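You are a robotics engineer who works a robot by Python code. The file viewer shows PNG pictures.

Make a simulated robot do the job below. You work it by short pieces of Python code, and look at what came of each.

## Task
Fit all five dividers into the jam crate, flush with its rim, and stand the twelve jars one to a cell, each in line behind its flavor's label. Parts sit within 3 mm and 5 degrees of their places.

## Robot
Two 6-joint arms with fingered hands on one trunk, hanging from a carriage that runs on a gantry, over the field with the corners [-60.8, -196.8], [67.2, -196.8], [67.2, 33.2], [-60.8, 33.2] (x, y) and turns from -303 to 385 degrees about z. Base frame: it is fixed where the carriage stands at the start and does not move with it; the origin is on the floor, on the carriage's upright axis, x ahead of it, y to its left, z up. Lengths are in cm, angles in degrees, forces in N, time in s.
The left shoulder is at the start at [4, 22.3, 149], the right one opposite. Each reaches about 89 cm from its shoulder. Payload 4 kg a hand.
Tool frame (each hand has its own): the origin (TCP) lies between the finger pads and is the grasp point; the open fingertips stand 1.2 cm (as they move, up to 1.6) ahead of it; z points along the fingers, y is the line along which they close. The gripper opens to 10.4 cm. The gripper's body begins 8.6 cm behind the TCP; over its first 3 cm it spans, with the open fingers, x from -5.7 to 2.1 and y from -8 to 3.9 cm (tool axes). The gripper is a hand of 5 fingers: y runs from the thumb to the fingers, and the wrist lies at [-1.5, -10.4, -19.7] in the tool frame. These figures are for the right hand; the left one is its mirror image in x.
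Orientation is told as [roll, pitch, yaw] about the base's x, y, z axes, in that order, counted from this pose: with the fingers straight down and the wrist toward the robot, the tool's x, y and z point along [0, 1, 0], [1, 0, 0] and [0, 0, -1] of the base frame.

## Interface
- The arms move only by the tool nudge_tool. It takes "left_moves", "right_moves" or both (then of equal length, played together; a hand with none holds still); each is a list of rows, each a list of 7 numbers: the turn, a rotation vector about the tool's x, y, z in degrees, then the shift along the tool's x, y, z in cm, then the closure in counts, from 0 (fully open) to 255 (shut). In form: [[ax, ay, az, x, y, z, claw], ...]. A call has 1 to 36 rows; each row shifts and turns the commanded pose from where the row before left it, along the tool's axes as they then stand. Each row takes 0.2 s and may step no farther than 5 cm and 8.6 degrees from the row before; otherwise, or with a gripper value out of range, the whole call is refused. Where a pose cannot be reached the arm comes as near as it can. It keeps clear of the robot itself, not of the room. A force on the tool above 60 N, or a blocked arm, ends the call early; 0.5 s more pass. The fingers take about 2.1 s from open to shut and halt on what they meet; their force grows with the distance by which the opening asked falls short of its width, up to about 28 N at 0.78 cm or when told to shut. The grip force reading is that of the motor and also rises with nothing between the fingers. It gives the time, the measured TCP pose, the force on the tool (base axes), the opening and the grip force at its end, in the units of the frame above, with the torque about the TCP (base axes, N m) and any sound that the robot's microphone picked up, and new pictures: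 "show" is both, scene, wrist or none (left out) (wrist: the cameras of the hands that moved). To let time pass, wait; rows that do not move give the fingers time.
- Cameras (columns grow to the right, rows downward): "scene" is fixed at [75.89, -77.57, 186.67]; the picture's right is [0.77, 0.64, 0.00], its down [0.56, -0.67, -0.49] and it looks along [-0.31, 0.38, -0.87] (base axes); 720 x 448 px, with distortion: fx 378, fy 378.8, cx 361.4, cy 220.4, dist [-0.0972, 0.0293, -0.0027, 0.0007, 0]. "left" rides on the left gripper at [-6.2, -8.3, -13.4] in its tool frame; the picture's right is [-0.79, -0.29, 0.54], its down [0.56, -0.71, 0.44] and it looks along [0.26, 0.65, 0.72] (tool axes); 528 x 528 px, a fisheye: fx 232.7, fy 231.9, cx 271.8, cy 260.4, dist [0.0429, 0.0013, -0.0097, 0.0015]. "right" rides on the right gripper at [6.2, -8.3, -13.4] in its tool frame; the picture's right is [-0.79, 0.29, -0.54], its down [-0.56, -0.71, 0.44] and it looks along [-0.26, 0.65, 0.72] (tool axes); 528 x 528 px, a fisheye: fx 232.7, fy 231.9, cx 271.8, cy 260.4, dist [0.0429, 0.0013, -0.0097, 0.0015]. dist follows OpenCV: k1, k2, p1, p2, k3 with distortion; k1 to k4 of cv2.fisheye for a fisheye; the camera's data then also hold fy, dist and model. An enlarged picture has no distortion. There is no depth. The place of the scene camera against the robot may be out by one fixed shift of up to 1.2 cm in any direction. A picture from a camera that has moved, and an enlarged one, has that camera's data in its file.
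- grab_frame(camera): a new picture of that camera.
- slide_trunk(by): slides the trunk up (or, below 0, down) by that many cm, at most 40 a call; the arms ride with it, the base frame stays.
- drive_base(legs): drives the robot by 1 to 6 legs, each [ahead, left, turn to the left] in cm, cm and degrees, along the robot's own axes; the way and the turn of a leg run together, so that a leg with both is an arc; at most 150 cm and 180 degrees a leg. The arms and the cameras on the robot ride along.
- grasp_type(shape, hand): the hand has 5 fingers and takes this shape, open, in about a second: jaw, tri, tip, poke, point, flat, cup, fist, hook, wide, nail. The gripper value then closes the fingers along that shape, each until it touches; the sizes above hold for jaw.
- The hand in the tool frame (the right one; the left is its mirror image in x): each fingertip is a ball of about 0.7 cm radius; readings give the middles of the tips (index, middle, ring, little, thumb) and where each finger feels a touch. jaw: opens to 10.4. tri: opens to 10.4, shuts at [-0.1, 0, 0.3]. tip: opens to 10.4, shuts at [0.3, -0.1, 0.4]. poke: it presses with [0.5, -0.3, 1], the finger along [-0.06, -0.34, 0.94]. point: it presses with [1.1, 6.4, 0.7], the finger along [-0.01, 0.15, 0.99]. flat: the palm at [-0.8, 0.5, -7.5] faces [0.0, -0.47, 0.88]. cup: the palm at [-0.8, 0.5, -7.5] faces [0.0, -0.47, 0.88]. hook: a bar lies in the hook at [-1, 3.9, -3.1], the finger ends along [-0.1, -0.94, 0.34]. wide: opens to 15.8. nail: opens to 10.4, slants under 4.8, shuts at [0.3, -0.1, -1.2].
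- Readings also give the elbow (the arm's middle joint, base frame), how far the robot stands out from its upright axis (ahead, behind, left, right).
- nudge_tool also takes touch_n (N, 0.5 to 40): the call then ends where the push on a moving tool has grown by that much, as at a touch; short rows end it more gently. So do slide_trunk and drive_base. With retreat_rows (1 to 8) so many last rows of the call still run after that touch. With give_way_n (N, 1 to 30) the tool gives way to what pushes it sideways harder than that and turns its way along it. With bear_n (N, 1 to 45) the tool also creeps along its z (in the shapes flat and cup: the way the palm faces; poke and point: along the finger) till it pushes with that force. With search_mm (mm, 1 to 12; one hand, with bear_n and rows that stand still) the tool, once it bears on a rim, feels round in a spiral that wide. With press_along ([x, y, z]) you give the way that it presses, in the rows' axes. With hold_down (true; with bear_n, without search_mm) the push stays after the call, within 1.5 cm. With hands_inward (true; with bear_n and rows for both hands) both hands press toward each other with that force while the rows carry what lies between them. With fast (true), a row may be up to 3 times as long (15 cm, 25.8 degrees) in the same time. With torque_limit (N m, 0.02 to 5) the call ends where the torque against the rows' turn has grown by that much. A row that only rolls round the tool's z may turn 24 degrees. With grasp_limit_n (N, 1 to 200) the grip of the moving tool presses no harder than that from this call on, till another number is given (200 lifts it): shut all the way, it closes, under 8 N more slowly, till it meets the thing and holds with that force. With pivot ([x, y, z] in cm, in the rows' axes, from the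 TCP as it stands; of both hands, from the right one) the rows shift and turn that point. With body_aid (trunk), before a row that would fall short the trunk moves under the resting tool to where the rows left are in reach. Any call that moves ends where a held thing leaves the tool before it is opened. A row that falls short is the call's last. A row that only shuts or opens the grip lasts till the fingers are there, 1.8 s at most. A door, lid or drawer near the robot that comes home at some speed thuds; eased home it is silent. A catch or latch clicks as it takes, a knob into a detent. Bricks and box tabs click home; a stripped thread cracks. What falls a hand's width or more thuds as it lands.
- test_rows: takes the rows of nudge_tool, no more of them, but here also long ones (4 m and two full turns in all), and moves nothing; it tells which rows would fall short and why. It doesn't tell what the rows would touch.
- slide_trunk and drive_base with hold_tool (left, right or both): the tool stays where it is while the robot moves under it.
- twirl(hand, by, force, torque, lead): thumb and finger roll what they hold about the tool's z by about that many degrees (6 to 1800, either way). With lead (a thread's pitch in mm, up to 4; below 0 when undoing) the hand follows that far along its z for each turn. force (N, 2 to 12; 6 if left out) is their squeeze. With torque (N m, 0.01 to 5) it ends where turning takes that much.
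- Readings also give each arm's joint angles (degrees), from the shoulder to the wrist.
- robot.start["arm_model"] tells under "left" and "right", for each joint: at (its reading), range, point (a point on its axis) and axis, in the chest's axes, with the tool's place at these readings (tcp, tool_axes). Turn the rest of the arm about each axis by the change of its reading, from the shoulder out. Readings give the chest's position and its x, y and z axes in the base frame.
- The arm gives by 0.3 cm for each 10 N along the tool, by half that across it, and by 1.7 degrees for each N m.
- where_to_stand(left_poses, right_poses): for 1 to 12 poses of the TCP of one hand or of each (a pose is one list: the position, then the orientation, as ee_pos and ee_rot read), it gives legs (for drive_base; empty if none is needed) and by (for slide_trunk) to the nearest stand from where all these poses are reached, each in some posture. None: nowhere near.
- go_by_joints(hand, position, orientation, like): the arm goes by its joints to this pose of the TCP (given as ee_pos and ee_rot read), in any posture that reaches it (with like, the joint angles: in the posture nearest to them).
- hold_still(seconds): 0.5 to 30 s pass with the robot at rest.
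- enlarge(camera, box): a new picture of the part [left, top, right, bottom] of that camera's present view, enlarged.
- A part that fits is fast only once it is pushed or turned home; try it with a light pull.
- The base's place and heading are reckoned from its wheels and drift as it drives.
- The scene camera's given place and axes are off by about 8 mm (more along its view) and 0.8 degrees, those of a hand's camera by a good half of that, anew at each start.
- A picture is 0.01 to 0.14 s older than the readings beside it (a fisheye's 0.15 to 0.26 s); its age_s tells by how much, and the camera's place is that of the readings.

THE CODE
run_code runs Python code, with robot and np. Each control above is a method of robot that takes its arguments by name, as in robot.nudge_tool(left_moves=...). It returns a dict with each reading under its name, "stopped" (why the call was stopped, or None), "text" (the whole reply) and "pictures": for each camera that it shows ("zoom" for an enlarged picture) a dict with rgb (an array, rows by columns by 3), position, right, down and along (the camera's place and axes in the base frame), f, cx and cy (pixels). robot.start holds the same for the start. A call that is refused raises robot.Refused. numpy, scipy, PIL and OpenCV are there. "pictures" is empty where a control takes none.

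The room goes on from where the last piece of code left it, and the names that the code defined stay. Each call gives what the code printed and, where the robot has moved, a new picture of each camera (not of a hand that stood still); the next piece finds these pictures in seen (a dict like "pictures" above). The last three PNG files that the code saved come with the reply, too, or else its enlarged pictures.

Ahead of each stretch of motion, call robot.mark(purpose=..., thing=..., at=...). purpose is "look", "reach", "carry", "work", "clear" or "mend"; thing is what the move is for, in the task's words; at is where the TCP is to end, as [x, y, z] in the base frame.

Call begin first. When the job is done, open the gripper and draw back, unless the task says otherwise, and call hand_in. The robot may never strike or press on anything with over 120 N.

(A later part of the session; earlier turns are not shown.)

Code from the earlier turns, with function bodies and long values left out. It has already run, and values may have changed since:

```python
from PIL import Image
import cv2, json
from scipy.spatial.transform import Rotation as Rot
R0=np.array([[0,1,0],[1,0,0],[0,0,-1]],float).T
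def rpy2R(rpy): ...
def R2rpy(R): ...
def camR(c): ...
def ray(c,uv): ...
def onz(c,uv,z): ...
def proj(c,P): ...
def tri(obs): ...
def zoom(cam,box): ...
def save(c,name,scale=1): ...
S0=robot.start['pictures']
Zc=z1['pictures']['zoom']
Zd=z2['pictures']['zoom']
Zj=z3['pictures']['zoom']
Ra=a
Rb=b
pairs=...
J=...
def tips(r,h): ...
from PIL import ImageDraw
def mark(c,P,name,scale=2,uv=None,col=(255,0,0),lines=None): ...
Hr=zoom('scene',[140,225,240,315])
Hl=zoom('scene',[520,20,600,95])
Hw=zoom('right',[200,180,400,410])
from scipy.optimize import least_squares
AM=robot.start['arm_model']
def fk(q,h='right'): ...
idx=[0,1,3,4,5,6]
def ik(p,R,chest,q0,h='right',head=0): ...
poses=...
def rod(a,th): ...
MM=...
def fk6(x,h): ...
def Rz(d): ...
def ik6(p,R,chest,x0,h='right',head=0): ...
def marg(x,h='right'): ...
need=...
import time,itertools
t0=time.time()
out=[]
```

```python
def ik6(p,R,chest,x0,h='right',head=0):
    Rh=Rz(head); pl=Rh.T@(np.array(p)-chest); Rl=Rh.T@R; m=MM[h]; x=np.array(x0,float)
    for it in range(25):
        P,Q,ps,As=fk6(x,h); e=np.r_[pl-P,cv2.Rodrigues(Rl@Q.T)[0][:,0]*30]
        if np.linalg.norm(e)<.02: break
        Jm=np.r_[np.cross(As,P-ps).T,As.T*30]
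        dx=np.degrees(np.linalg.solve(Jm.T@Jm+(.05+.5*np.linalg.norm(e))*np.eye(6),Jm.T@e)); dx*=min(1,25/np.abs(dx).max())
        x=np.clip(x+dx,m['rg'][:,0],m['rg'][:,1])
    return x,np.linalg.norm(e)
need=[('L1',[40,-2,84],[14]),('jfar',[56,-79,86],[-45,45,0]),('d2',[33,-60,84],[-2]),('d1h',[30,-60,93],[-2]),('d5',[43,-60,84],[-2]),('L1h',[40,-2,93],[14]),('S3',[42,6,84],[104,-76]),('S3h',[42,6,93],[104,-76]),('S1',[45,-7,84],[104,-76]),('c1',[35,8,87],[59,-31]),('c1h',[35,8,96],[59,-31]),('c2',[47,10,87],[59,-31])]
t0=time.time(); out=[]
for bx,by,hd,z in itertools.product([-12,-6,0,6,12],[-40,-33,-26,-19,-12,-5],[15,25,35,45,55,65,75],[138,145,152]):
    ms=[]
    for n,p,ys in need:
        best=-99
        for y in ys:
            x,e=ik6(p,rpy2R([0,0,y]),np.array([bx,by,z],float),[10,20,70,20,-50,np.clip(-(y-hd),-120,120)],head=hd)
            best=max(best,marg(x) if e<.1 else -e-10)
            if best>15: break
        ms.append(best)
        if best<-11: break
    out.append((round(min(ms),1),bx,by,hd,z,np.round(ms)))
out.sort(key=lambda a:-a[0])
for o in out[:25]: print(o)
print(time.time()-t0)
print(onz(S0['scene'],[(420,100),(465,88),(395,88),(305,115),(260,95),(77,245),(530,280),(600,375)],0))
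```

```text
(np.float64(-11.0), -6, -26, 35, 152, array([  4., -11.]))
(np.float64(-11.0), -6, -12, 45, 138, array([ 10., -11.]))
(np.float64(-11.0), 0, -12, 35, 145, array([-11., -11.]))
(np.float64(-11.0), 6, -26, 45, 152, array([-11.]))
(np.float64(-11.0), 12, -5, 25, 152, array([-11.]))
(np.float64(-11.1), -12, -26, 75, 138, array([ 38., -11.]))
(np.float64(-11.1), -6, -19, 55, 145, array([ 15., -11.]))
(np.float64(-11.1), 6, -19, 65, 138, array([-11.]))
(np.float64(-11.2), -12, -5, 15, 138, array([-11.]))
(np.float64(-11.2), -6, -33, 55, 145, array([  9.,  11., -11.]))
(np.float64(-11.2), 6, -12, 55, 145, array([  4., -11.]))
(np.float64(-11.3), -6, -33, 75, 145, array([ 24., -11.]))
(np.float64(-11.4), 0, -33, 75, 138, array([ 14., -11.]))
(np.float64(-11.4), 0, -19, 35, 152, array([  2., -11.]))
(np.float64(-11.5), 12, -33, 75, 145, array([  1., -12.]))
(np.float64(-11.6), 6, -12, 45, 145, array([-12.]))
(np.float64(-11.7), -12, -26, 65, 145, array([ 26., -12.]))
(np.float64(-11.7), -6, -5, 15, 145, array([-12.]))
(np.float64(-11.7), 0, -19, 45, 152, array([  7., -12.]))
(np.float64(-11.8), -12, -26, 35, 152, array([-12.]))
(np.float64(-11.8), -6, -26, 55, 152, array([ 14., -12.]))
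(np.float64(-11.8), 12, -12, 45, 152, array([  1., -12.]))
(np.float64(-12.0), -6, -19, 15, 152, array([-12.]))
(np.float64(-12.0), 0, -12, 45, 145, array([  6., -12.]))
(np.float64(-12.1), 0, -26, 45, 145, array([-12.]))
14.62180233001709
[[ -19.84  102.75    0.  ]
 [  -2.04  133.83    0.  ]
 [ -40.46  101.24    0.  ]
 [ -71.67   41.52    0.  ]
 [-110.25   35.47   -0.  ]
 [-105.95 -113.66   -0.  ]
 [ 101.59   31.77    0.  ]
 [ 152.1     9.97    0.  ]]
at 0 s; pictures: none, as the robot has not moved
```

```python
def search(need,grid,top=12):
    out=[]
    for bx,by,hd,z in itertools.product(*grid):
        ms=[]
        for n,p,ys in need:
            best=-99
            for y in ys:
                x,e=ik6(p,rpy2R([0,0,y]),np.array([bx,by,z],float),[10,20,70,20,-50,np.clip(-(y-hd),-120,120)],head=hd)
                best=max(best,marg(x) if e<.1 else -e-10)
                if best>20: break
            ms.append(best)
            if best<-10: break
        out.append((round(float(min(ms)),1),bx,by,hd,z,np.round(ms)))
    out.sort(key=lambda a:-a[0])
    for o in out[:top]: print(o)
    return out
needD=[('L1',[40,-2,84],[14]),('d1h',[30,-60,93],[-2]),('d1',[30,-60,84],[-2]),('d5',[43,-60,84],[-2]),('L1h',[40,-2,93],[14]),('S3',[42,6,84],[104,-76]),('S3h',[42,6,93],[104,-76]),('S1',[45,-7,84],[104,-76])]
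o1=search(needD,[[-18,-12,-6,0,6],[-20,-10,0,5,10,15],[-10,0,10,20,30,40],[135,142,149]])
print([o for o in o1 if o[1:4]==(0,0,0)])
needJ=[('jfar',[56,-79,86],[-45,45,0]),('c1',[35,8,87],[59,-31]),('c1h',[35,8,96],[59,-31]),('c2',[47,10,87],[59,-31]),('c4',[39,-12,87],[59,-31]),('jfarh',[48,-79,96],[-45,45,0])]
o2=search(needJ,[[-12,-6,0,6,12],[-40,-30,-20,-10,0],[20,35,50,65,80],[135,142,149]])
```

```text
(-10.1, -12, -20, 30, 149, array([  6.,   2.,  -6.,   5., -10.]))
(-10.3, -12, -10, 10, 149, array([-10.]))
(-10.4, 0, 0, 20, 142, array([-10.]))
(-10.5, -6, 0, 20, 149, array([  9., -10.]))
(-10.6, -18, 10, 0, 135, array([  7.,  36., -11.]))
(-10.6, -18, 15, -10, 149, array([-11.]))
(-10.6, -6, 10, 0, 135, array([-11.]))
(-10.6, -6, 15, 30, 142, array([ 31., -11.]))
(-10.7, -18, 0, 0, 142, array([-11.]))
(-10.7, -18, 0, 10, 149, array([  9.,  18., -11.]))
(-10.7, -18, 5, 0, 142, array([  4.,  37., -11.]))
(-10.7, -18, 5, 20, 142, array([ 21., -11.]))
[(-17.5, 0, 0, 0, 149, array([-18.])), (-25.0, 0, 0, 0, 142, array([-25.])), (-33.7, 0, 0, 0, 135, array([-34.]))]
(-10.3, -12, -40, 20, 149, array([-10.]))
(-10.4, 0, -40, 65, 149, array([  5.,   7.,   3., -10.]))
(-10.4, 0, -30, 50, 142, array([-10.]))
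(-10.4, 0, -10, 35, 142, array([-10.]))
(-10.6, -12, -30, 50, 149, array([-11.]))
(-10.6, -6, -40, 50, 142, array([ 10., -11.]))
(-10.7, -12, -40, 65, 142, array([-11.]))
(-10.7, 12, -10, 35, 135, array([-11.]))
(-10.8, -12, -40, 65, 135, array([-11.]))
(-10.8, 6, -10, 35, 135, array([-11.]))
(-11.1, -6, -30, 65, 149, array([ -6.,  15.,  12.,  24.,  28., -11.]))
(-11.1, 0, -40, 50, 142, array([-11.]))
at 0 s; pictures: none, as the robot has not moved
```

```python
def bfk(X,h):
    m=MM[h]; N=len(X); R=np.tile(np.eye(3),(N,1,1)); t=np.zeros((N,3)); ps=[];As=[]
    for i in range(6):
        p=m['p'][i]; a=m['a'][i]; ps.append(R@p+t); As.append(R@a)
        K=np.array([[0,-a[2],a[1]],[a[2],0,-a[0]],[-a[1],a[0],0]]); th=np.radians(X[:,i]-m['at'][i])[:,None,None]
        Ri=np.eye(3)+np.sin(th)*K+(1-np.cos(th))*(K@K)
        t=np.einsum('nij,nj->ni',R,p-Ri@p)+t; R=R@Ri
    return R@m['tcp']+t,R@m['T'],np.stack(ps,1),np.stack(As,1)
def bik(pl,yaw,h):
    m=MM[h]; N=len(pl); Rl=Rot.from_euler('z',yaw[:,None],degrees=True).as_matrix()@R0
    s=1 if h=='right' else -1
    X=np.tile([10.,25,70,20,-50,0],(N,1)); X[:,5]=np.clip(-s*yaw,-130,130)
    for it in range(22):
        P,Q,ps,As=bfk(X,h); e=np.c_[pl-P,Rot.from_matrix(Rl@Q.transpose(0,2,1)).as_rotvec()*30]
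        n=np.linalg.norm(e,axis=1)
        Jt=np.concatenate([np.cross(As,P[:,None]-ps),As*30],2)
        dx=np.degrees(np.linalg.solve(Jt@Jt.transpose(0,2,1)+(.05+.5*n)[:,None,None]*np.eye(6),Jt@e[:,:,None])[:,:,0])
        dx*=np.minimum(1,25/np.maximum(np.abs(dx).max(1),1e-9))[:,None]
        X=np.clip(X+dx,m['rg'][:,0],m['rg'][:,1])
    mg=np.min([(X-m['rg'][:,0]).min(1),(m['rg'][:,1]-X).min(1),X[:,2]-20,-X[:,4]-10],0)
    return X,np.where(n<.1,mg,-10-n)
def bsearch(need,grid,h,top=10):
    G=np.array(list(itertools.product(*grid)),float); M=np.zeros((len(G),0))
    for n,p,ys in need:
        d=np.array(p)-G[:,[0,1,3]]; c=np.cos(np.radians(G[:,2])); s=np.sin(np.radians(G[:,2]))
        pl=np.c_[c*d[:,0]+s*d[:,1],-s*d[:,0]+c*d[:,1],d[:,2]]
        best=np.max([bik(pl,(y-G[:,2]+180)%360-180,h)[1] for y in ys],0)
        M=np.c_[M,best]; k=best>-3; G=G[k]; M=M[k]
        print(n,len(G),end='; ')
        if len(G)==0: print(); return
    print()
    for i in np.argsort(-M.min(1))[:top]: print(G[i],M[i].round())
    return G,M
print(AM['left']['at'],AM['right']['at'])
needD=[('L1',[40,-2,84],[14]),('d1',[30,-60,84],[-2]),('S3',[42,6,84],[104,-76]),('d1h',[30,-60,91],[-2]),('d5',[43,-60,84],[-2]),('L1h',[40,-2,91],[14]),('S3h',[42,6,91],[104,-76]),('S1',[45,-7,84],[104,-76])]
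t0=time.time()
a=bsearch(needD,[range(-30,21,6),range(-60,16,7),range(0,111,12),[130,138,146,154]],'right')
b=bsearch(needD,[range(-30,21,6),range(-75,1,7),range(0,-111,-12),[130,138,146,154]],'left')
print(time.time()-t0)
```

```text
[21.3, 19.43, 0.0, 72.78, 22.14, -58.19, -6.65] [-14.91, 71.07, 0.0, 37.1, 130.97, -50.65, -77.37]
L1 1649; d1 134; S3 24; d1h 6; d5 0; 
L1 1252; d1 157; S3 64; d1h 46; d5 27; L1h 3; S3h 3; S1 3; 
[-12. -33. -60. 154.] [ 8. 12. 26.  9.  3.  5. 14. 23.]
[-18. -33. -48. 146.] [19.  7. 34.  3.  4.  3. 22. 27.]
[ -6. -33. -60. 154.] [13.  7. 17.  2. 17.  2.  5. 15.]
2.1192309856414795
at 0 s; pictures: none, as the robot has not moved
```

```python
def pose(r,h): return np.array(r[h+'_ee_pos'],float),rpy2R(r[h+'_ee_rot'])
def tag(c,kind,r=None):
    c=dict(c); c['kind']=kind
    if kind!='scene': c['tp'],c['tR']=pose(r,kind)
    return c
CAL={k:np.zeros(6) for k in ('scene','left','right')}
def fix(c,cal=None):
    x=(cal or CAL)[c['kind']]; o=dict(c); dR=Rot.from_rotvec(np.radians(x[3:])).as_matrix(); dt=x[:3]
    if c['kind']!='scene': dR=c['tR']@dR@c['tR'].T; dt=c['tR']@dt
    o['position']=c['position']+dt
    for k in ('right','down','along'): o[k]=dR@c[k]
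    return o
OBS=[]  # (cam, uv, point name or known xyz, sigma_deg)
def add(c,uv,pt,sig=0.1): OBS.append((c,np.array(uv,float),pt,sig))
def ba(obs=None,verbose=True):
    obs=obs or OBS
    names=sorted({o[2] for o in obs if isinstance(o[2],str)})
    names=[n for n in names if sum(1 for o in obs if isinstance(o[2],str) and o[2]==n)>1]
    obs=[o for o in obs if not isinstance(o[2],str) or o[2] in names]
    P0=np.array([tri([(fix(o[0]),o[1]) for o in obs if isinstance(o[2],str) and o[2]==n])[0] for n in names])
    ks=['scene','left','right']; D=np.array([ray(o[0],o[1])[0] for o in obs]); O=np.array([o[0]['position'] for o in obs])
    T=np.array([o[0].get('tR',np.eye(3)) for o in obs]); ki=np.array([ks.index(o[0]['kind']) for o in obs]); sg=np.radians([o[3] for o in obs])
    pi=np.array([names.index(o[2]) if isinstance(o[2],str) else -1 for o in obs]); K=np.array([np.zeros(3) if isinstance(o[2],str) else o[2] for o in obs])
    Dl=np.einsum('nji,nj->ni',T,D)
    def f(x,raw=False):
        c=x[:18].reshape(3,6); P=x[18:].reshape(-1,3); dR=Rot.from_rotvec(np.radians(c[:,3:])).as_matrix()
        d=np.einsum('nij,nj->ni',T@dR[ki],Dl); o=O+np.einsum('nij,nj->ni',T,c[ki,:3])
        v=np.where((pi>=0)[:,None],P[pi],K)-o; v/=np.linalg.norm(v,axis=1,keepdims=True)
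        if raw: return np.degrees(np.linalg.norm(v-d,axis=1))
        return np.r_[((v-d)/sg[:,None]).ravel(),(c/np.array([[1.2]*3+[.8]*3,[.45]*3+[.5]*3,[.45]*3+[.5]*3])).ravel()]
    s=least_squares(f,np.r_[np.concatenate([CAL[k] for k in ks]),P0.ravel()],loss='soft_l1',f_scale=2)
    for i,k in enumerate(ks): CAL[k]=s.x[6*i:6*i+6]
    PT=dict(zip(names,s.x[18:].reshape(-1,3))); r=f(s.x,True)
    if verbose:
        print(CAL,'rms deg',np.sqrt((r**2).mean()).round(3))
        print('worst',[(obs[i][2] if isinstance(obs[i][2],str) else 'tip',obs[i][0]['kind'],round(float(r[i]),2)) for i in np.argsort(-r/np.degrees(sg))[:6]])
    return PT
st=robot.start
Zc,Zd,Zj,Hr,Hl=[tag(c,'scene') for c in (Zc,Zd,Zj,Hr,Hl)]; Ra,Rb,Hw=[tag(c,'right',st) for c in (Ra,Rb,Hw)]
Ss=tag(S0['scene'],'scene'); Sr=tag(S0['right'],'right',st); Sl=tag(S0['left'],'left',st)
for k,v in pairs.items():
    for e,(s,r) in zip('pm',v): add(Zd,s,k+e,.05); add(Ra,r,k+e,.12)
for i,(s,r) in enumerate(J): add(Zj,s,'j%d'%i,.08); add(Rb,r,'j%d'%i,.15)
tr=tips(st,'right'); tl=tips(st,'left')
for i,uv in ((0,(1015,580)),(2,(880,708)),(3,(755,748))): add(Hr,np.array(uv)/2,tr[i],.12)
for i,uv in ((0,(753,778)),(4,(408,592))): add(Hl,np.array(uv)/2,tl[i],.1)
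for i,uv in ((0,(378,293)),(1,(447,338)),(4,(207,860))): add(Hw,np.array(uv)/2,tr[i],.4)
add(Ss,(551,196),'tc',.2); add(Sl,(409,159),'tc',.4)
PT=ba()
for k,v in PT.items(): print(k,v)
print(onz(fix(Zc),[(299,49),(527,129),(417,381),(167,285)],PT['d3p'][2]+.3))
for h in ('left','right'):
    p,R=pose(st,h); print(R.T@(S0[h]['position']-p),R.T@camR(S0[h]).T)
```

```text
{'scene': array([-1.3 , -1.41,  0.63, -0.81, -0.22, -0.34]), 'left': array([-0.01, -0.02,  0.01,  0.02, -0.  ,  0.01]), 'right': array([-0.69,  0.19, -0.66,  0.18,  0.41,  0.13])} rms deg 0.106
worst [('d3m', 'scene', 0.09), ('tip', 'right', 0.56), ('d3m', 'right', 0.15), ('tip', 'scene', 0.14), ('tip', 'scene', 0.13), ('j4', 'scene', 0.08)]
d1m [ 29.75 -71.82  85.88]
d1p [ 30.54 -52.81  85.88]
d2m [ 32.67 -75.11  85.64]
d2p [ 33.74 -49.74  85.86]
d3m [ 35.83 -72.24  85.9 ]
d3p [ 36.7  -53.02  85.82]
d4m [ 38.89 -72.19  85.88]
d4p [ 39.82 -53.13  85.84]
d5m [ 41.91 -75.44  85.61]
d5p [ 42.95 -50.14  85.84]
j0 [ 48.69 -45.19  88.83]
j1 [ 56.4  -45.43  88.7 ]
j10 [ 47.29 -80.87  88.42]
j11 [ 55.06 -81.28  88.7 ]
j2 [ 48.42 -52.34  88.47]
j3 [ 56.12 -52.61  88.54]
j4 [ 48.22 -59.44  88.54]
j5 [ 55.97 -59.81  88.63]
j6 [ 47.97 -66.69  88.55]
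j7 [ 55.81 -66.96  88.7 ]
j8 [ 47.67 -73.75  88.47]
j9 [ 55.36 -74.07  88.59]
tc [81.87 13.92 79.62]
[[ 30.61   4.51  86.12]
 [ 50.67   9.28  86.12]
 [ 56.97 -17.22  86.12]
 [ 36.69 -22.25  86.12]]
[ -6.13  -8.29 -13.28] [[-0.79  0.56  0.26]
 [-0.29 -0.71  0.65]
 [ 0.54  0.44  0.72]]
[  6.28  -8.44 -13.42] [[-0.79 -0.56 -0.26]
 [ 0.29 -0.71  0.65]
 [-0.54  0.44  0.72]]
at 0 s; pictures: none, as the robot has not moved
```

```python
needD=[('L1',[40.6,-7.1,85.5],[14]),('d1',[30,-62.4,85.5],[-2]),('S3',[42.2,-.3,85.5],[104,-76]),('d1h',[30,-62.4,92],[-2]),('d5',[42.5,-62.7,85.5],[-2]),('L1h',[40.6,-7.1,92],[14]),('S3h',[42.2,-.3,92],[104,-76]),('S1',[45.2,-12.5,85.5],[104,-76])]
t0=time.time()
a=bsearch(needD,[range(-30,13,3),range(-55,10,4),range(0,91,6),[136,142,148,154]],'right')
b=bsearch(needD,[range(-30,13,3),range(-75,-10,4),range(0,-91,-6),[136,142,148,154]],'left')
needJ=[('jfar',[55,-81.3,88],[-45,45,0]),('c1',[35.3,1.4,88],[59,-31]),('c1h',[35.3,1.4,96],[59,-31]),('c2',[47.6,4.3,88],[59,-31]),('c4',[39.8,-17.1,88],[59,-31]),('c4h',[39.8,-17.1,96],[59,-31]),('jfarh',[47.3,-81,96],[-45,45,0]),('j0h',[48.7,-45,96],[-45,45])]
a2=bsearch(needJ,[range(-21,22,3),range(-59,10,4),range(0,91,6),[136,142,148,154]],'right')
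b2=bsearch(needJ,[range(-21,22,3),range(-75,-10,4),range(0,-91,-6),[136,142,148,154]],'left')
print(time.time()-t0)
```

```text
L1 8607; d1 1260; S3 387; d1h 82; d5 10; L1h 2; S3h 2; S1 2; 
[ -9.   1.   6. 142.] [ 4. 14. 12.  2. 12.  1. 10. 24.]
[-15.  -3.  12. 142.] [ 8. 12. 12.  1. 10.  6. 15.  9.]
L1 7387; d1 1362; S3 567; d1h 427; d5 270; L1h 73; S3h 57; S1 54; 
[-21. -43. -48. 148.] [ 9. 13. 13. 11. 21.  8. 35. 14.]
[-21. -39. -48. 148.] [16. 11. 22.  8.  7. 12. 30. 17.]
[-15. -39. -54. 154.] [ 6. 12. 22.  9.  7. 11. 22. 23.]
[-12. -39. -54. 154.] [ 9.  9. 28.  6. 15.  8. 17. 26.]
[-12. -35. -60. 154.] [14. 11. 21.  8. 11.  6.  9. 21.]
[-15. -39. -60. 154.] [ 5. 15. 23. 13. 18.  5. 17. 26.]
[-18. -39. -48. 148.] [17.  8. 35.  5. 17.  7. 25. 27.]
[-18. -47. -42. 148.] [ 7.  8. 16.  5. 19. 11. 35. 21.]
[-18. -35. -66. 154.] [ 7. 20. 17. 19.  5.  5. 16. 19.]
[-24. -39. -42. 142.] [26.  7. 27.  4.  9.  6. 19. 18.]
jfar 5374; c1 495; c1h 394; c2 165; c4 165; c4h 165; jfarh 1; j0h 1; 
[-18. -27.  36. 136.] [23.  4.  1. 11. 28. 29.  6. 23.]
jfar 5965; c1 354; c1h 69; c2 3; c4 3; c4h 2; jfarh 0; 
30.76193332672119
at 0 s; pictures: none, as the robot has not moved
```

```python
def bsearch2(groups,grid,h,zs=(130,136,142,148,154),top=10):
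    G=np.array(list(itertools.product(*grid)),float); M=np.zeros((len(G),0)); Z=np.zeros((len(G),0))
    for need in groups:
        per=[]
        for z in zs:
            mm=np.full(len(G),99.)
            for n,p,ys in need:
                k=mm>-3
                if not k.any(): break
                g=G[k]; d=np.array(p)-np.c_[g[:,:2],np.full(len(g),z)]; c=np.cos(np.radians(g[:,2])); s=np.sin(np.radians(g[:,2]))
                pl=np.c_[c*d[:,0]+s*d[:,1],-s*d[:,0]+c*d[:,1],d[:,2]]
                mm[k]=np.minimum(mm[k],np.max([bik(pl,(y-g[:,2]+180)%360-180,h)[1] for y in ys],0))
            per.append(mm)
        per=np.array(per); best=per.max(0); M=np.c_[M,best]; Z=np.c_[Z,np.array(zs)[per.argmax(0)]]
        k=best>-3; G=G[k];M=M[k];Z=Z[k]
        if len(G)==0: print('none'); return
    for i in np.argsort(-M.min(1))[:top]: print(G[i],M[i].round(),Z[i])
    return G,M,Z
D={n:(n,p,y) for n,p,y in needD+needJ}
t0=time.time()
a=bsearch2([[D[k] for k in ('L1','L1h','S3','S3h','S1')],[D[k] for k in ('d1','d1h','d5')]],[range(-24,13,3),range(-39,14,4),range(-6,61,6)],'right')
print()
a2=bsearch2([[D[k] for k in ('c1','c1h','c2','c4','c4h')],[D[k] for k in ('jfar','jfarh')],[D['j0h']]],[range(-24,19,3),range(-47,10,4),range(0,73,6)],'right')
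print(time.time()-t0)
```

```text
[-18. -39.  48.] [9. 8.] [130. 154.]
[-21. -27.  36.] [8. 8.] [130. 148.]
[-15. -39.  54.] [13.  7.] [136. 154.]
[-12. -39.  54.] [11.  6.] [142. 154.]
[-21. -15.  24.] [6. 6.] [130. 148.]
[-18. -27.  36.] [6. 6.] [136. 148.]
[-15. -39.  48.] [5. 9.] [130. 154.]
[-21. -31.  42.] [11.  5.] [130. 148.]
[-18. -35.  42.] [5. 8.] [130. 148.]
[-18. -39.  54.] [16.  5.] [130. 154.]

[-21. -31.  42.] [ 8.  8. 43.] [130. 136. 154.]
[-12. -39.  54.] [ 6.  4. 31.] [136. 154. 154.]
[-12. -43.  54.] [ 3.  6. 30.] [130. 154. 154.]
[-15. -23.  36.] [ 2.  2. 45.] [142. 130. 154.]
[-15. -43.  54.] [ 7.  2. 32.] [130. 154. 154.]
[-18. -27.  36.] [ 1.  6. 43.] [136. 136. 154.]
[-12. -23.  36.] [ 1.  3. 43.] [148. 136. 154.]
[-15. -47.  60.] [ 1.  5. 29.] [130. 154. 154.]
[-12. -47.  60.] [ 9.  1. 27.] [130. 154. 154.]
[ -9. -43.  54.] [ 0.  2. 29.] [136. 154. 154.]
25.70631504058838
at 0 s; pictures: none, as the robot has not moved
```

```python
for (bx,by,hd) in [(-21,-31,42),(-15,-39,54)]:
  print(bx,by,hd)
  for n,p,ys in needD+needJ:
    s=n.ljust(6)
    for z in (130,136,142,148,154):
        d=np.array(p)-[bx,by,z]; pl=(Rz(hd).T@d)[None]
        rs=[bik(pl,np.array([(y-hd+180)%360-180.]),'right') for y in ys]; k=int(np.argmax([r[1][0] for r in rs]))
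        s+=' | %4d %s'%(rs[k][1][0],' '.join('%d'%v for v in rs[k][0][0]))+(' y%d'%ys[k] if len(ys)>1 else '')
    print(s)
print(robot.where_to_stand(right_poses=[list(p)+[0,0,ys[0]] for n,p,ys in needD])['text'])
print(robot.where_to_stand(right_poses=[list(p)+[0,0,ys[0]] for n,p,ys in needJ])['text'])
```

```text
-21 -31 42
L1     |   12 25 -10 74 -29 -68 32 |   13 24 -9 64 -30 -58 38 |   14 25 -8 50 -34 -47 46 |    6 32 -6 26 -45 -32 63 |  -23 43 -1 2 -92 -17 115
d1     |  -31 -61 62 115 -30 -46 127 |  -20 -66 87 103 -38 -45 165 |    6 -59 52 94 -28 -28 117 |   11 -45 39 81 -27 -21 101 |    1 -34 32 62 -44 -11 109
S3     |   17 52 1 37 34 -74 -67 y104 |  -11 56 1 20 37 -62 -76 y104 |  -14 60 1 2 40 -51 -85 y104 |  -17 39 0 36 34 -58 -73 y104 |  -21 39 0 27 34 -50 -77 y104
d1h    |  -24 -66 73 128 -18 -65 126 |  -31 -61 61 115 -28 -47 125 |  -19 -66 86 104 -38 -45 164 |    5 -60 54 95 -28 -29 120 |   12 -46 39 82 -26 -22 101
d5     |  -16 -57 75 91 -3 -24 115 |  -10 -66 81 86 -23 -21 143 |   15 -37 52 81 5 -25 79 |   10 -24 41 67 7 -20 62 |    1 -11 33 47 10 -11 47
L1h    |   11 27 -11 82 -28 -78 28 |   12 25 -10 75 -29 -69 32 |   13 24 -9 65 -30 -59 37 |   14 25 -8 51 -33 -48 45 |    9 31 -6 29 -43 -34 60
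S3h    |   24 50 1 53 33 -85 -60 y104 |   19 52 1 39 34 -75 -67 y104 |  -11 48 1 37 34 -70 -69 y104 |  -14 61 1 2 40 -51 -84 y104 |  -16 39 0 37 34 -59 -73 y104
S1     |   28 39 14 60 45 -86 -67 y104 |   24 42 13 44 45 -76 -76 y104 |  -11 61 11 2 49 -56 -99 y104 |  -14 37 10 35 45 -64 -84 y104 |  -18 38 9 27 46 -57 -89 y104
jfar   |  -13 -66 94 62 60 -20 109 y-45 |   23 -5 59 43 34 -42 66 y-45 |  -14 15 50 18 25 -31 53 y-45 |  -16 23 44 2 21 -20 49 y-45 |  -20 10 50 16 100 -20 -48 y0
c1     |    9 29 -13 77 -3 -71 -14 y59 |   10 28 -12 68 -2 -61 -14 y59 |   11 29 -11 56 -1 -49 -14 y59 |   13 34 -9 35 0 -34 -14 y59 |  -13 46 -8 2 3 -12 -14 y59
c1h    |    7 33 -15 85 -4 -83 -13 y59 |    8 30 -14 79 -3 -74 -14 y59 |   10 28 -12 71 -2 -64 -14 y59 |   11 28 -11 60 -1 -53 -14 y59 |   12 31 -10 44 0 -40 -14 y59
c2     |   11 55 -3 31 8 -51 -17 y59 |  -12 61 -3 10 10 -36 -20 y59 |  -14 60 -3 2 11 -26 -21 y59 |  -17 41 -3 31 6 -35 -17 y59 |  -20 39 -3 27 5 -28 -16 y59
c4     |   34 13 11 101 21 -79 -13 y59 |   33 11 10 93 20 -69 -16 y59 |   31 11 8 83 21 -59 -20 y59 |   30 13 7 70 23 -49 -26 y59 |   27 19 6 51 28 -37 -34 y59
c4h    |   23 19 13 109 23 -91 -8 y59 |   32 14 12 103 21 -82 -12 y59 |   33 12 10 96 21 -72 -15 y59 |   32 11 9 86 21 -63 -19 y59 |   31 12 8 74 22 -53 -24 y59
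jfarh  |  -17 -50 77 31 -12 39 123 y0 |    7 -28 80 27 151 -62 -88 y45 |  -11 -60 74 56 24 12 87 y0 |   26 -35 62 63 28 -36 96 y-45 |   22 -14 50 43 22 -32 79 y-45
j0h    |    6 8 39 103 2 -108 83 y-45 |   15 6 34 96 -2 -99 83 y-45 |   28 -16 60 94 58 -38 1 y45 |   34 6 26 77 -11 -80 86 y-45 |   43 8 22 63 -15 -69 89 y-45
-15 -39 54
L1     |   13 21 -9 80 -34 -73 42 |   14 19 -8 70 -35 -64 49 |   15 20 -7 57 -38 -54 57 |   17 25 -5 38 -45 -42 69 |  -17 40 -2 2 -80 -25 113
d1     |  -40 -66 66 135 -40 -79 149 |  -41 -66 68 125 -41 -68 156 |  -12 -66 38 104 -37 -40 123 |    9 -56 29 90 -42 -32 118 |   13 -47 24 74 -55 -23 126
S3     |   28 39 5 60 33 -77 -53 y104 |   26 41 4 46 35 -67 -60 y104 |  -14 53 4 14 41 -50 -74 y104 |  -14 38 3 35 36 -53 -66 y104 |  -18 38 3 27 36 -45 -70 y104
d1h    |  -32 -66 70 144 -37 -91 145 |  -40 -66 66 136 -40 -80 149 |  -41 -66 68 125 -41 -69 156 |  -13 -66 39 105 -37 -41 124 |    8 -57 29 91 -42 -32 118
d5     |  -28 -62 58 113 -20 -53 125 |  -20 -66 86 103 -30 -46 168 |    4 -61 54 93 -23 -33 125 |   16 -46 40 80 -23 -26 109 |    6 -34 32 61 -35 -16 111
L1h    |   11 24 -11 87 -34 -83 37 |   13 21 -9 80 -34 -74 42 |   14 19 -8 71 -35 -65 48 |   15 20 -7 58 -37 -55 56 |   16 24 -6 40 -44 -43 68
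S3h    |   28 40 5 70 32 -86 -47 y104 |   28 39 5 61 33 -78 -52 y104 |   27 41 4 48 34 -68 -59 y104 |  -11 50 4 20 40 -53 -72 y104 |  -13 38 3 36 36 -54 -66 y104
S1     |   31 24 19 81 47 -83 -50 y104 |   38 25 17 70 46 -76 -57 y104 |   35 28 15 55 47 -67 -66 y104 |  -10 39 14 25 52 -55 -84 y104 |  -14 33 12 30 51 -52 -82 y104
jfar   |  -23 -66 74 44 34 54 59 y45 |  -10 -30 59 11 -18 63 71 y45 |   12 -53 63 67 24 -32 121 y-45 |   21 -30 49 48 20 -31 101 y-45 |  -11 7 40 2 17 -10 74 y-45
c1     |   10 26 -12 81 -10 -71 -3 y59 |   11 24 -11 73 -9 -60 -1 y59 |   12 24 -10 61 -9 -49 0 y59 |   14 28 -8 43 -10 -35 2 y59 |  -11 38 -8 11 -16 -14 11 y59
c1h    |    8 30 -14 89 -11 -83 -4 y59 |    9 26 -13 84 -10 -74 -3 y59 |   11 24 -11 76 -9 -64 -2 y59 |   12 24 -10 65 -9 -53 0 y59 |   13 26 -9 50 -9 -40 1 y59
c2     |   22 44 0 51 2 -59 -5 y59 |   16 46 0 36 2 -46 -5 y59 |  -11 43 0 33 2 -39 -5 y59 |  -14 41 0 29 1 -32 -5 y59 |  -18 38 0 27 1 -26 -4 y59
c4     |   32 5 11 111 13 -79 0 y59 |   33 3 10 102 12 -68 -2 y59 |   31 2 8 92 11 -58 -5 y59 |   30 3 7 80 12 -47 -8 y59 |   26 7 6 64 14 -36 -12 y59
c4h    |   22 11 14 119 15 -92 3 y59 |   30 6 12 113 13 -82 0 y59 |   33 3 10 105 12 -72 -1 y59 |   32 2 9 96 11 -61 -4 y59 |   30 3 7 84 11 -51 -7 y59
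jfarh  |  -36 -66 83 91 -40 -54 172 y0 |  -37 -51 61 105 23 -70 132 y-45 |  -35 -66 80 80 -55 -36 172 y0 |  -36 -66 72 82 3 -34 163 y-45 |    9 -56 55 73 8 -34 133 y-45
j0h    |    6 -20 68 125 32 -108 127 y-45 |    5 -13 45 115 9 -109 109 y-45 |   13 -12 36 105 0 -101 104 y-45 |   23 -10 29 94 -7 -91 102 y-45 |   33 -7 24 81 -12 -81 103 y-45
legs: None
by: None
legs: None
by: None
at 0 s; pictures: scene
```

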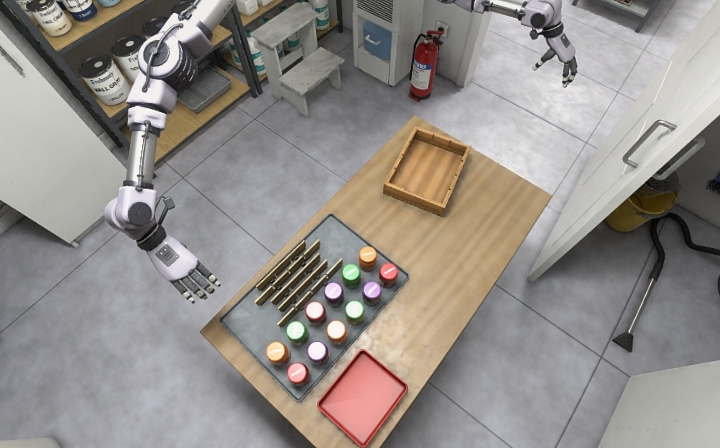

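```python
def show(stands,keys):
  for n in keys:
    _,p,ys=D[n]; s=n.ljust(6)
    for bx,by,z in stands:
        pl=(np.array(p)-[bx,by,z])[None]
        r=bik(pl,np.array([float(ys[0])]),'right')
        s+=' | %4d %s'%(r[1][0],' '.join('%d'%v for v in r[0][0]))
    print(s)
D['jfar']=('',[55,-81.3,88],[45]);D['jfarh']=('',[47.3,-81,97],[45]);D['j0h']=('',[48.7,-45,97],[45]); D['j1']=('',[56.4,-45,88],[45])
D['d1h']=('',[30,-62.4,96],[-2]);D['L1h']=('',[40.6,-7.1,96],[14]);D['S3h']=('',[42.2,-.3,96],[104]);D['c1h']=('',[35.3,1.4,98],[59])
for z in (140,149):
    print('tray',z); show([(0,0,z),(-10,-10,z),(-10,-20,z),(-5,-30,z),(-15,-20,z)],['d1','d1h','d5','jfar','jfarh','j0h','j1'])
    print('crate',z); show([(-10,12,z),(-10,20,z),(-5,20,z),(0,20,z),(-5,28,z)],['L1','L1h','S1','S3','S3h','c1','c1h','c2','c4'])
print(onz(fix(Ss),[(528,278),(585,180)],0), onz(Sl,[(382,277),(250,345),(150,375)],0))
```

```text
tray 140
d1     |    4 -37 63 86 70 -14 -5 |   28 -15 43 91 39 -38 4 |   37 -16 29 102 21 -47 10 |   30 -23 11 113 5 -52 8 |   40 -6 25 94 22 -50 5
d1h    |  -15 -57 82 82 3 7 80 |   22 -32 68 107 37 -32 35 |   24 -21 45 119 25 -55 27 |   12 -24 18 131 8 -70 15 |   31 -8 36 112 26 -63 16
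d5     |   29 0 47 68 63 -39 -22 |   37 13 31 66 38 -47 -13 |   42 8 20 80 21 -52 -1 |   31 -1 8 95 6 -56 3 |   40 18 18 67 21 -50 -6
jfar   |  -31 35 46 36 72 -78 -93 |  -28 45 36 30 59 -73 -89 |  -23 45 31 31 57 -73 -84 |  -14 39 29 39 58 -72 -76 |  -25 50 29 27 52 -68 -83
jfarh  |  -25 58 50 8 59 -88 -108 |  -22 60 41 13 56 -82 -97 |  -15 66 37 4 51 -76 -96 |   36 23 41 70 69 -78 -59 |  -17 45 36 41 59 -80 -76
j0h    |   41 9 43 91 70 -73 -45 |   32 27 20 78 46 -82 -46 |   30 25 7 85 33 -84 -41 |   15 17 -7 98 17 -88 -40 |   29 35 6 70 32 -79 -45
j1     |   30 32 27 50 57 -70 -69 |  -12 49 14 29 43 -62 -69 |   13 46 5 33 36 -59 -61 |   18 29 -4 63 22 -66 -47 |  -13 64 4 2 38 -46 -69
crate 140
L1     |   14 4 -8 90 1 -59 -16 |   27 4 4 91 13 -60 -15 |   27 -4 4 100 13 -60 -14 |   28 -12 5 108 13 -59 -14 |   41 -4 18 98 26 -56 -13
L1h    |   12 7 -10 107 -1 -78 -16 |   28 6 5 108 13 -78 -11 |   26 -1 6 117 13 -79 -9 |   18 -10 7 125 14 -78 -8 |   29 -4 26 114 29 -70 -2
S1     |    2 50 6 22 38 -88 -115 |  -12 55 12 11 39 -87 -125 |   15 34 15 48 46 -99 -112 |   11 21 18 69 52 -103 -105 |  -11 54 20 9 41 -90 -133
S3     |   17 33 -5 54 31 -94 -99 |   17 34 2 53 38 -97 -104 |   12 22 3 72 39 -102 -99 |    9 12 4 85 41 -105 -96 |   12 24 12 67 47 -102 -103
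S3h    |    2 31 -6 76 33 -112 -88 |    1 32 3 76 42 -113 -90 |  -11 22 4 91 45 -115 -85 |  -12 14 6 103 49 -115 -81 |  -10 23 16 87 56 -115 -88
c1     |   10 4 -12 98 18 -84 -58 |   24 4 1 100 32 -84 -56 |   24 -3 1 109 32 -84 -55 |   24 -12 1 117 32 -84 -55 |   35 -4 18 107 47 -79 -53
c1h    |    6 8 -16 112 15 -100 -53 |   15 7 1 114 33 -99 -46 |   14 0 2 124 33 -100 -45 |   11 -8 2 132 33 -100 -44 |   21 -3 25 122 53 -87 -38
c2     |   10 26 -12 67 19 -73 -57 |   20 26 -2 69 29 -76 -60 |   19 17 -3 83 28 -81 -58 |   19 8 -3 95 27 -83 -57 |   31 17 8 82 39 -81 -59
c4     |   34 12 16 86 48 -80 -59 |   35 15 26 78 58 -79 -65 |   38 4 31 90 63 -76 -61 |   43 -6 36 100 67 -70 -57 |   39 8 38 78 73 -75 -71
tray 149
d1     |   15 -16 46 64 83 -25 -41 |   22 -6 32 71 44 -32 -15 |   26 -10 21 83 22 -36 -1 |   27 -19 8 94 5 -37 4 |   27 -1 19 74 23 -37 -4
d1h    |    0 -41 67 89 65 -10 3 |   28 -17 45 94 39 -38 7 |   39 -17 30 104 21 -49 12 |   27 -24 12 116 5 -55 9 |   42 -7 26 97 22 -52 6
d5     |   10 20 37 30 75 -36 -58 |   13 27 25 33 48 -32 -37 |   26 14 16 57 24 -36 -11 |   29 1 6 76 6 -40 0 |   17 28 14 37 26 -31 -19
jfar   |  -33 33 42 30 72 -70 -98 |  -31 41 34 27 61 -63 -91 |  -26 42 29 27 58 -62 -87 |  -18 38 25 30 58 -63 -84 |  -28 40 27 33 56 -62 -82
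jfarh  |  -27 52 47 5 64 -78 -112 |  -25 38 40 35 67 -78 -89 |  -18 38 36 38 64 -75 -83 |   29 29 34 49 65 -71 -74 |  -21 43 33 34 59 -74 -83
j0h    |   45 11 35 76 65 -69 -58 |   40 28 17 61 46 -70 -58 |   29 25 6 70 33 -71 -50 |   16 15 -6 85 19 -73 -45 |   28 37 5 51 34 -65 -55
j1     |  -13 33 23 36 58 -62 -80 |  -16 43 12 27 44 -54 -72 |  -14 40 4 33 35 -51 -62 |   11 38 -3 31 30 -46 -59 |  -18 44 3 29 32 -49 -60
crate 149
L1     |   16 7 -6 71 3 -42 -17 |   26 7 3 71 16 -43 -21 |   26 -1 3 81 16 -45 -20 |   27 -9 4 90 16 -44 -19 |   33 0 14 78 29 -43 -24
L1h    |   14 4 -8 93 1 -62 -16 |   27 4 4 94 13 -62 -15 |   27 -4 4 103 13 -63 -14 |   28 -12 5 111 13 -62 -13 |   42 -4 19 100 26 -59 -12
S1     |  -14 53 5 2 37 -72 -126 |  -16 49 11 12 39 -80 -128 |  -13 51 12 2 40 -76 -133 |   12 33 14 32 45 -86 -124 |  -16 39 18 27 44 -89 -130
S3     |  -12 46 -4 12 34 -70 -114 |  -12 50 2 5 37 -72 -123 |   22 30 2 42 37 -85 -113 |   23 17 3 62 38 -91 -108 |    6 38 9 26 42 -83 -123
S3h    |   17 32 -5 58 31 -97 -98 |   14 33 2 57 38 -100 -101 |    9 22 3 75 40 -105 -97 |    7 12 4 88 42 -107 -94 |    9 23 13 70 48 -105 -101
c1     |   13 6 -9 81 23 -68 -64 |   24 5 1 82 34 -70 -65 |   24 -2 1 92 34 -71 -64 |   24 -10 1 100 34 -71 -64 |   36 -2 13 89 46 -69 -65
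c1h    |    9 5 -13 99 18 -85 -58 |   24 4 1 101 32 -85 -55 |   24 -3 1 111 32 -86 -54 |   24 -12 1 118 32 -85 -54 |   34 -4 18 109 48 -80 -51
c2     |   13 33 -9 40 26 -54 -66 |   21 32 -1 43 34 -59 -71 |   20 19 -2 63 31 -65 -67 |   20 9 -2 77 30 -69 -65 |   29 20 6 61 41 -67 -71
c4     |   36 16 13 66 48 -69 -72 |   34 21 21 54 57 -69 -81 |   45 9 24 70 60 -69 -76 |   47 0 27 81 63 -67 -72 |   33 17 30 53 68 -70 -88
[[100.16  27.43   0.  ]
 [ 99.08 107.15   0.  ]] [[100.02  25.36   0.  ]
 [106.14 110.75   0.  ]
 [124.06 226.62   0.  ]]
at 0 s; pictures: none, as the robot has not moved
```

```python
LAST=dict(robot.start); CLAW=[0]
def upd(r):
    LAST.update({k:v for k,v in r.items() if k!='pictures'}); return r
def brief(r):
    print('t',r.get('time'),'stop:',r['stopped'],'| pos',r.get('right_ee_pos'),'rot',r.get('right_ee_rot'),'F',r.get('right_wrist_force'),'T',r.get('right_wrist_torque'),'w',r.get('right_gripper_width'),'gf',r.get('right_grasp_force'),'q',r.get('right_joint angles'),'chest',r.get('chest position'),{k:v for k,v in r.items() if 'sound' in k or 'touch' in k})
def claw(w): return int(round(255*(1-w/10.4)))
def mkrows(way,start=None,step=4.0,astep=7.5,ease=True,n=None):
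    """way: list of (pos,R,claw). smooth path through the points"""
    p0,Rs=start or pose(LAST,'right'); ps=[p0]+[np.array(w[0],float) for w in way]; Rr=[Rs]+[w[1] for w in way]; cs=[CLAW[0]]+[w[2] for w in way]
    seg=[max(np.linalg.norm(ps[i+1]-ps[i])/step,np.degrees(Rot.from_matrix(Rr[i].T@Rr[i+1]).magnitude())/astep,1e-3) for i in range(len(way))]
    S=np.r_[0,np.cumsum(seg)]; N=n or max(1,int(np.ceil(S[-1]+(1.0 if ease and S[-1]>1.5 else 0))))
    v=np.ones(N)
    if ease and N>=3: v[0]=v[-1]=.5
    ss=np.cumsum(v)/v.sum()*S[-1]; rows=[]; p=p0; R=Rs
    for s in ss:
        i=min(np.searchsorted(S,s,side='left')-1,len(way)-1); i=max(i,0); u=(s-S[i])/seg[i]
        pn=ps[i]+u*(ps[i+1]-ps[i]); Rn=Rr[i]@Rot.from_rotvec(u*Rot.from_matrix(Rr[i].T@Rr[i+1]).as_rotvec()).as_matrix()
        rows.append([*np.degrees(Rot.from_matrix(R.T@Rn).as_rotvec()),*(R.T@(pn-p)),round(cs[i]+u*(cs[i+1]-cs[i]))]); p,R=pn,Rn
    return [[float(x) for x in r] for r in rows]
def go(way,step=4.0,astep=7.5,ease=True,n=None,extra=0,**kw):
    rows=mkrows(way,step=step,astep=astep,ease=ease,n=n); rows+=[[0,0,0,0,0,0,rows[-1][6]]]*extra
    r=upd(robot.nudge_tool(right_moves=rows,**kw)); CLAW[0]=rows[-1][6]; brief(r); return r
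def Y(y,roll=0,pitch=0): return rpy2R([roll,pitch,y])
def hz(box): return tag(zoom('right',box),'right',LAST)
def sz(box): return tag(zoom('scene',box),'scene')
def hf(): return tag(robot.grab_frame(camera='right')['pictures']['right'],'right',LAST)
def sf(): return tag(robot.grab_frame(camera='scene')['pictures']['scene'],'scene')
robot.mark(purpose='reach',thing='long divider',at=[33.2,-61,85.4])
r=upd(robot.grasp_type(shape='tri',hand='right')); print(r['right_fingertips'])
r=upd(robot.drive_base(legs=[[-8,-22,0]])); print(r['text'])
```

```text
[[1.07, 5.79, 0.2], [-1.08, 5.88, 0.36], [-2.54, -0.67, -5.06], [-4.18, -0.94, -5.44], [0.0, -5.96, 0.2]]
time: 2.9
left_ee_pos: [51.24, 20.64, 99.43]
left_ee_rot: [0.0, 0.0, -0.1]
left_wrist_force: [-0.5, -1.2, -0.3]
left_wrist_torque: [-0.02, 0.02, 0.02]
left_gripper_width: 10.35
left_grasp_force: 0.1
left_shape: jaw
left_fingertips: [[-1.08, 5.84, 0.3], [1.0, 5.9, 0.43], [3.02, 5.91, -0.01], [5.55, 5.45, -1.74], [0.06, -5.92, 0.19]]
left_joint angles: [21.3, 19.4, 0.0, 72.8, 22.1, -58.2, -6.7]
left_elbow: [10.29, 12.06, 119.78]
right_ee_pos: [14.91, -101.47, 101.6]
right_ee_rot: [0.1, 0.0, -0.1]
right_wrist_force: [0.2, -0.3, -0.1]
right_wrist_torque: [-0.01, -0.04, 0.0]
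right_gripper_width: 10.37
right_grasp_force: 0.1
right_shape: tri
right_fingertips: [[1.07, 5.79, 0.2], [-1.08, 5.88, 0.36], [-2.65, -0.65, -5.5], [-4.26, -0.94, -6.12], [-0.03, -5.98, 0.16]]
right_joint angles: [-14.9, 71.1, 0.0, 37.1, 131.0, -50.7, -77.4]
right_elbow: [-4.3, -76.61, 137.33]
trunk travel left (down, up): [-74.3, 5.7]
robot x, y, heading: [-8.07, -21.63, -0.0]
stands out: [66.8, 9.4, 48.7, 86.0]
chest position: [-8.07, -21.74, 149.0]
chest axes: [[1.0, -0.0019, -0.0001], [0.0019, 1.0, -0.0002], [0.0001, 0.0002, 1.0]]
at 3 s; pictures: scene, right, left
```

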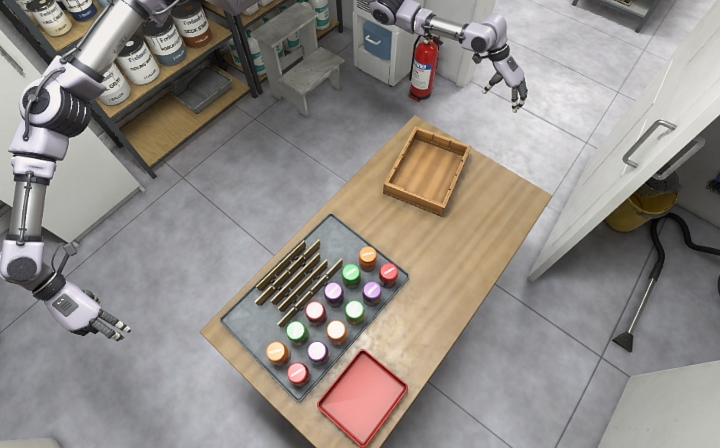

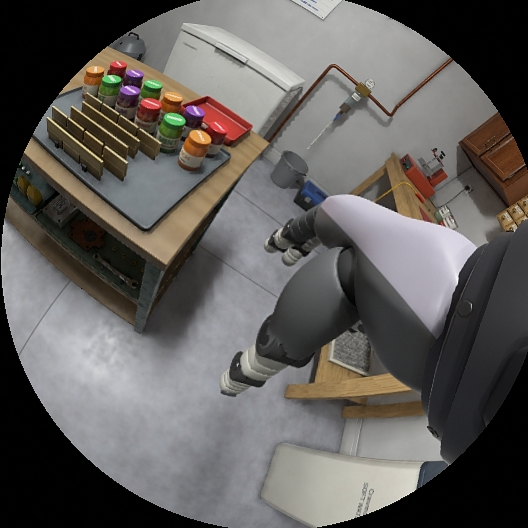

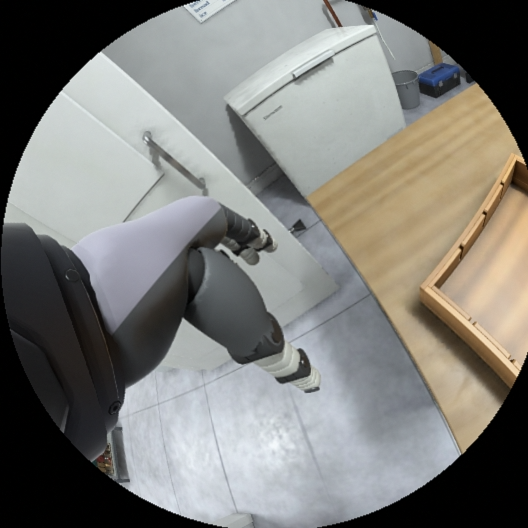

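```python
R1=dict(LAST)
F1=hf(); Z1=hz([40,55,230,200]); L1a=tag(zoom('left',[410,145,528,395]),'left',LAST); L1b=tag(zoom('left',[410,260,528,390]),'left',LAST); H1=sz([40,280,140,350])
save(Z1,'a.png',2); save(L1a,'b.png',2); mark(fix(H1),tips(LAST,'right'),'c.png')
rows=mkrows([([31,-63,97],Y(-2.4),claw(1.4))])
print(len(rows)); print(robot.test_rows(right_moves=rows)['text'])
```

```text
12
right hand would fall short: row 4, 5, 9, 10, 11, 12 (row 4: joint 4 at its end (1 is at the shoulder); short by 3.8 cm and 0.0 degrees; another posture of the arm reaches the last pose; with body_aid the robot looks for a place from which the rows are in reach)
right fingertips at the last pose, as now bent (base frame): [[36.8, -62.1, 96.6], [36.8, -64.2, 96.5], [30.2, -65.5, 102.4], [29.8, -67.1, 103.0], [25.0, -62.7, 96.7]]
at 3 s; pictures: scene, a.png, b.png, c.png
```

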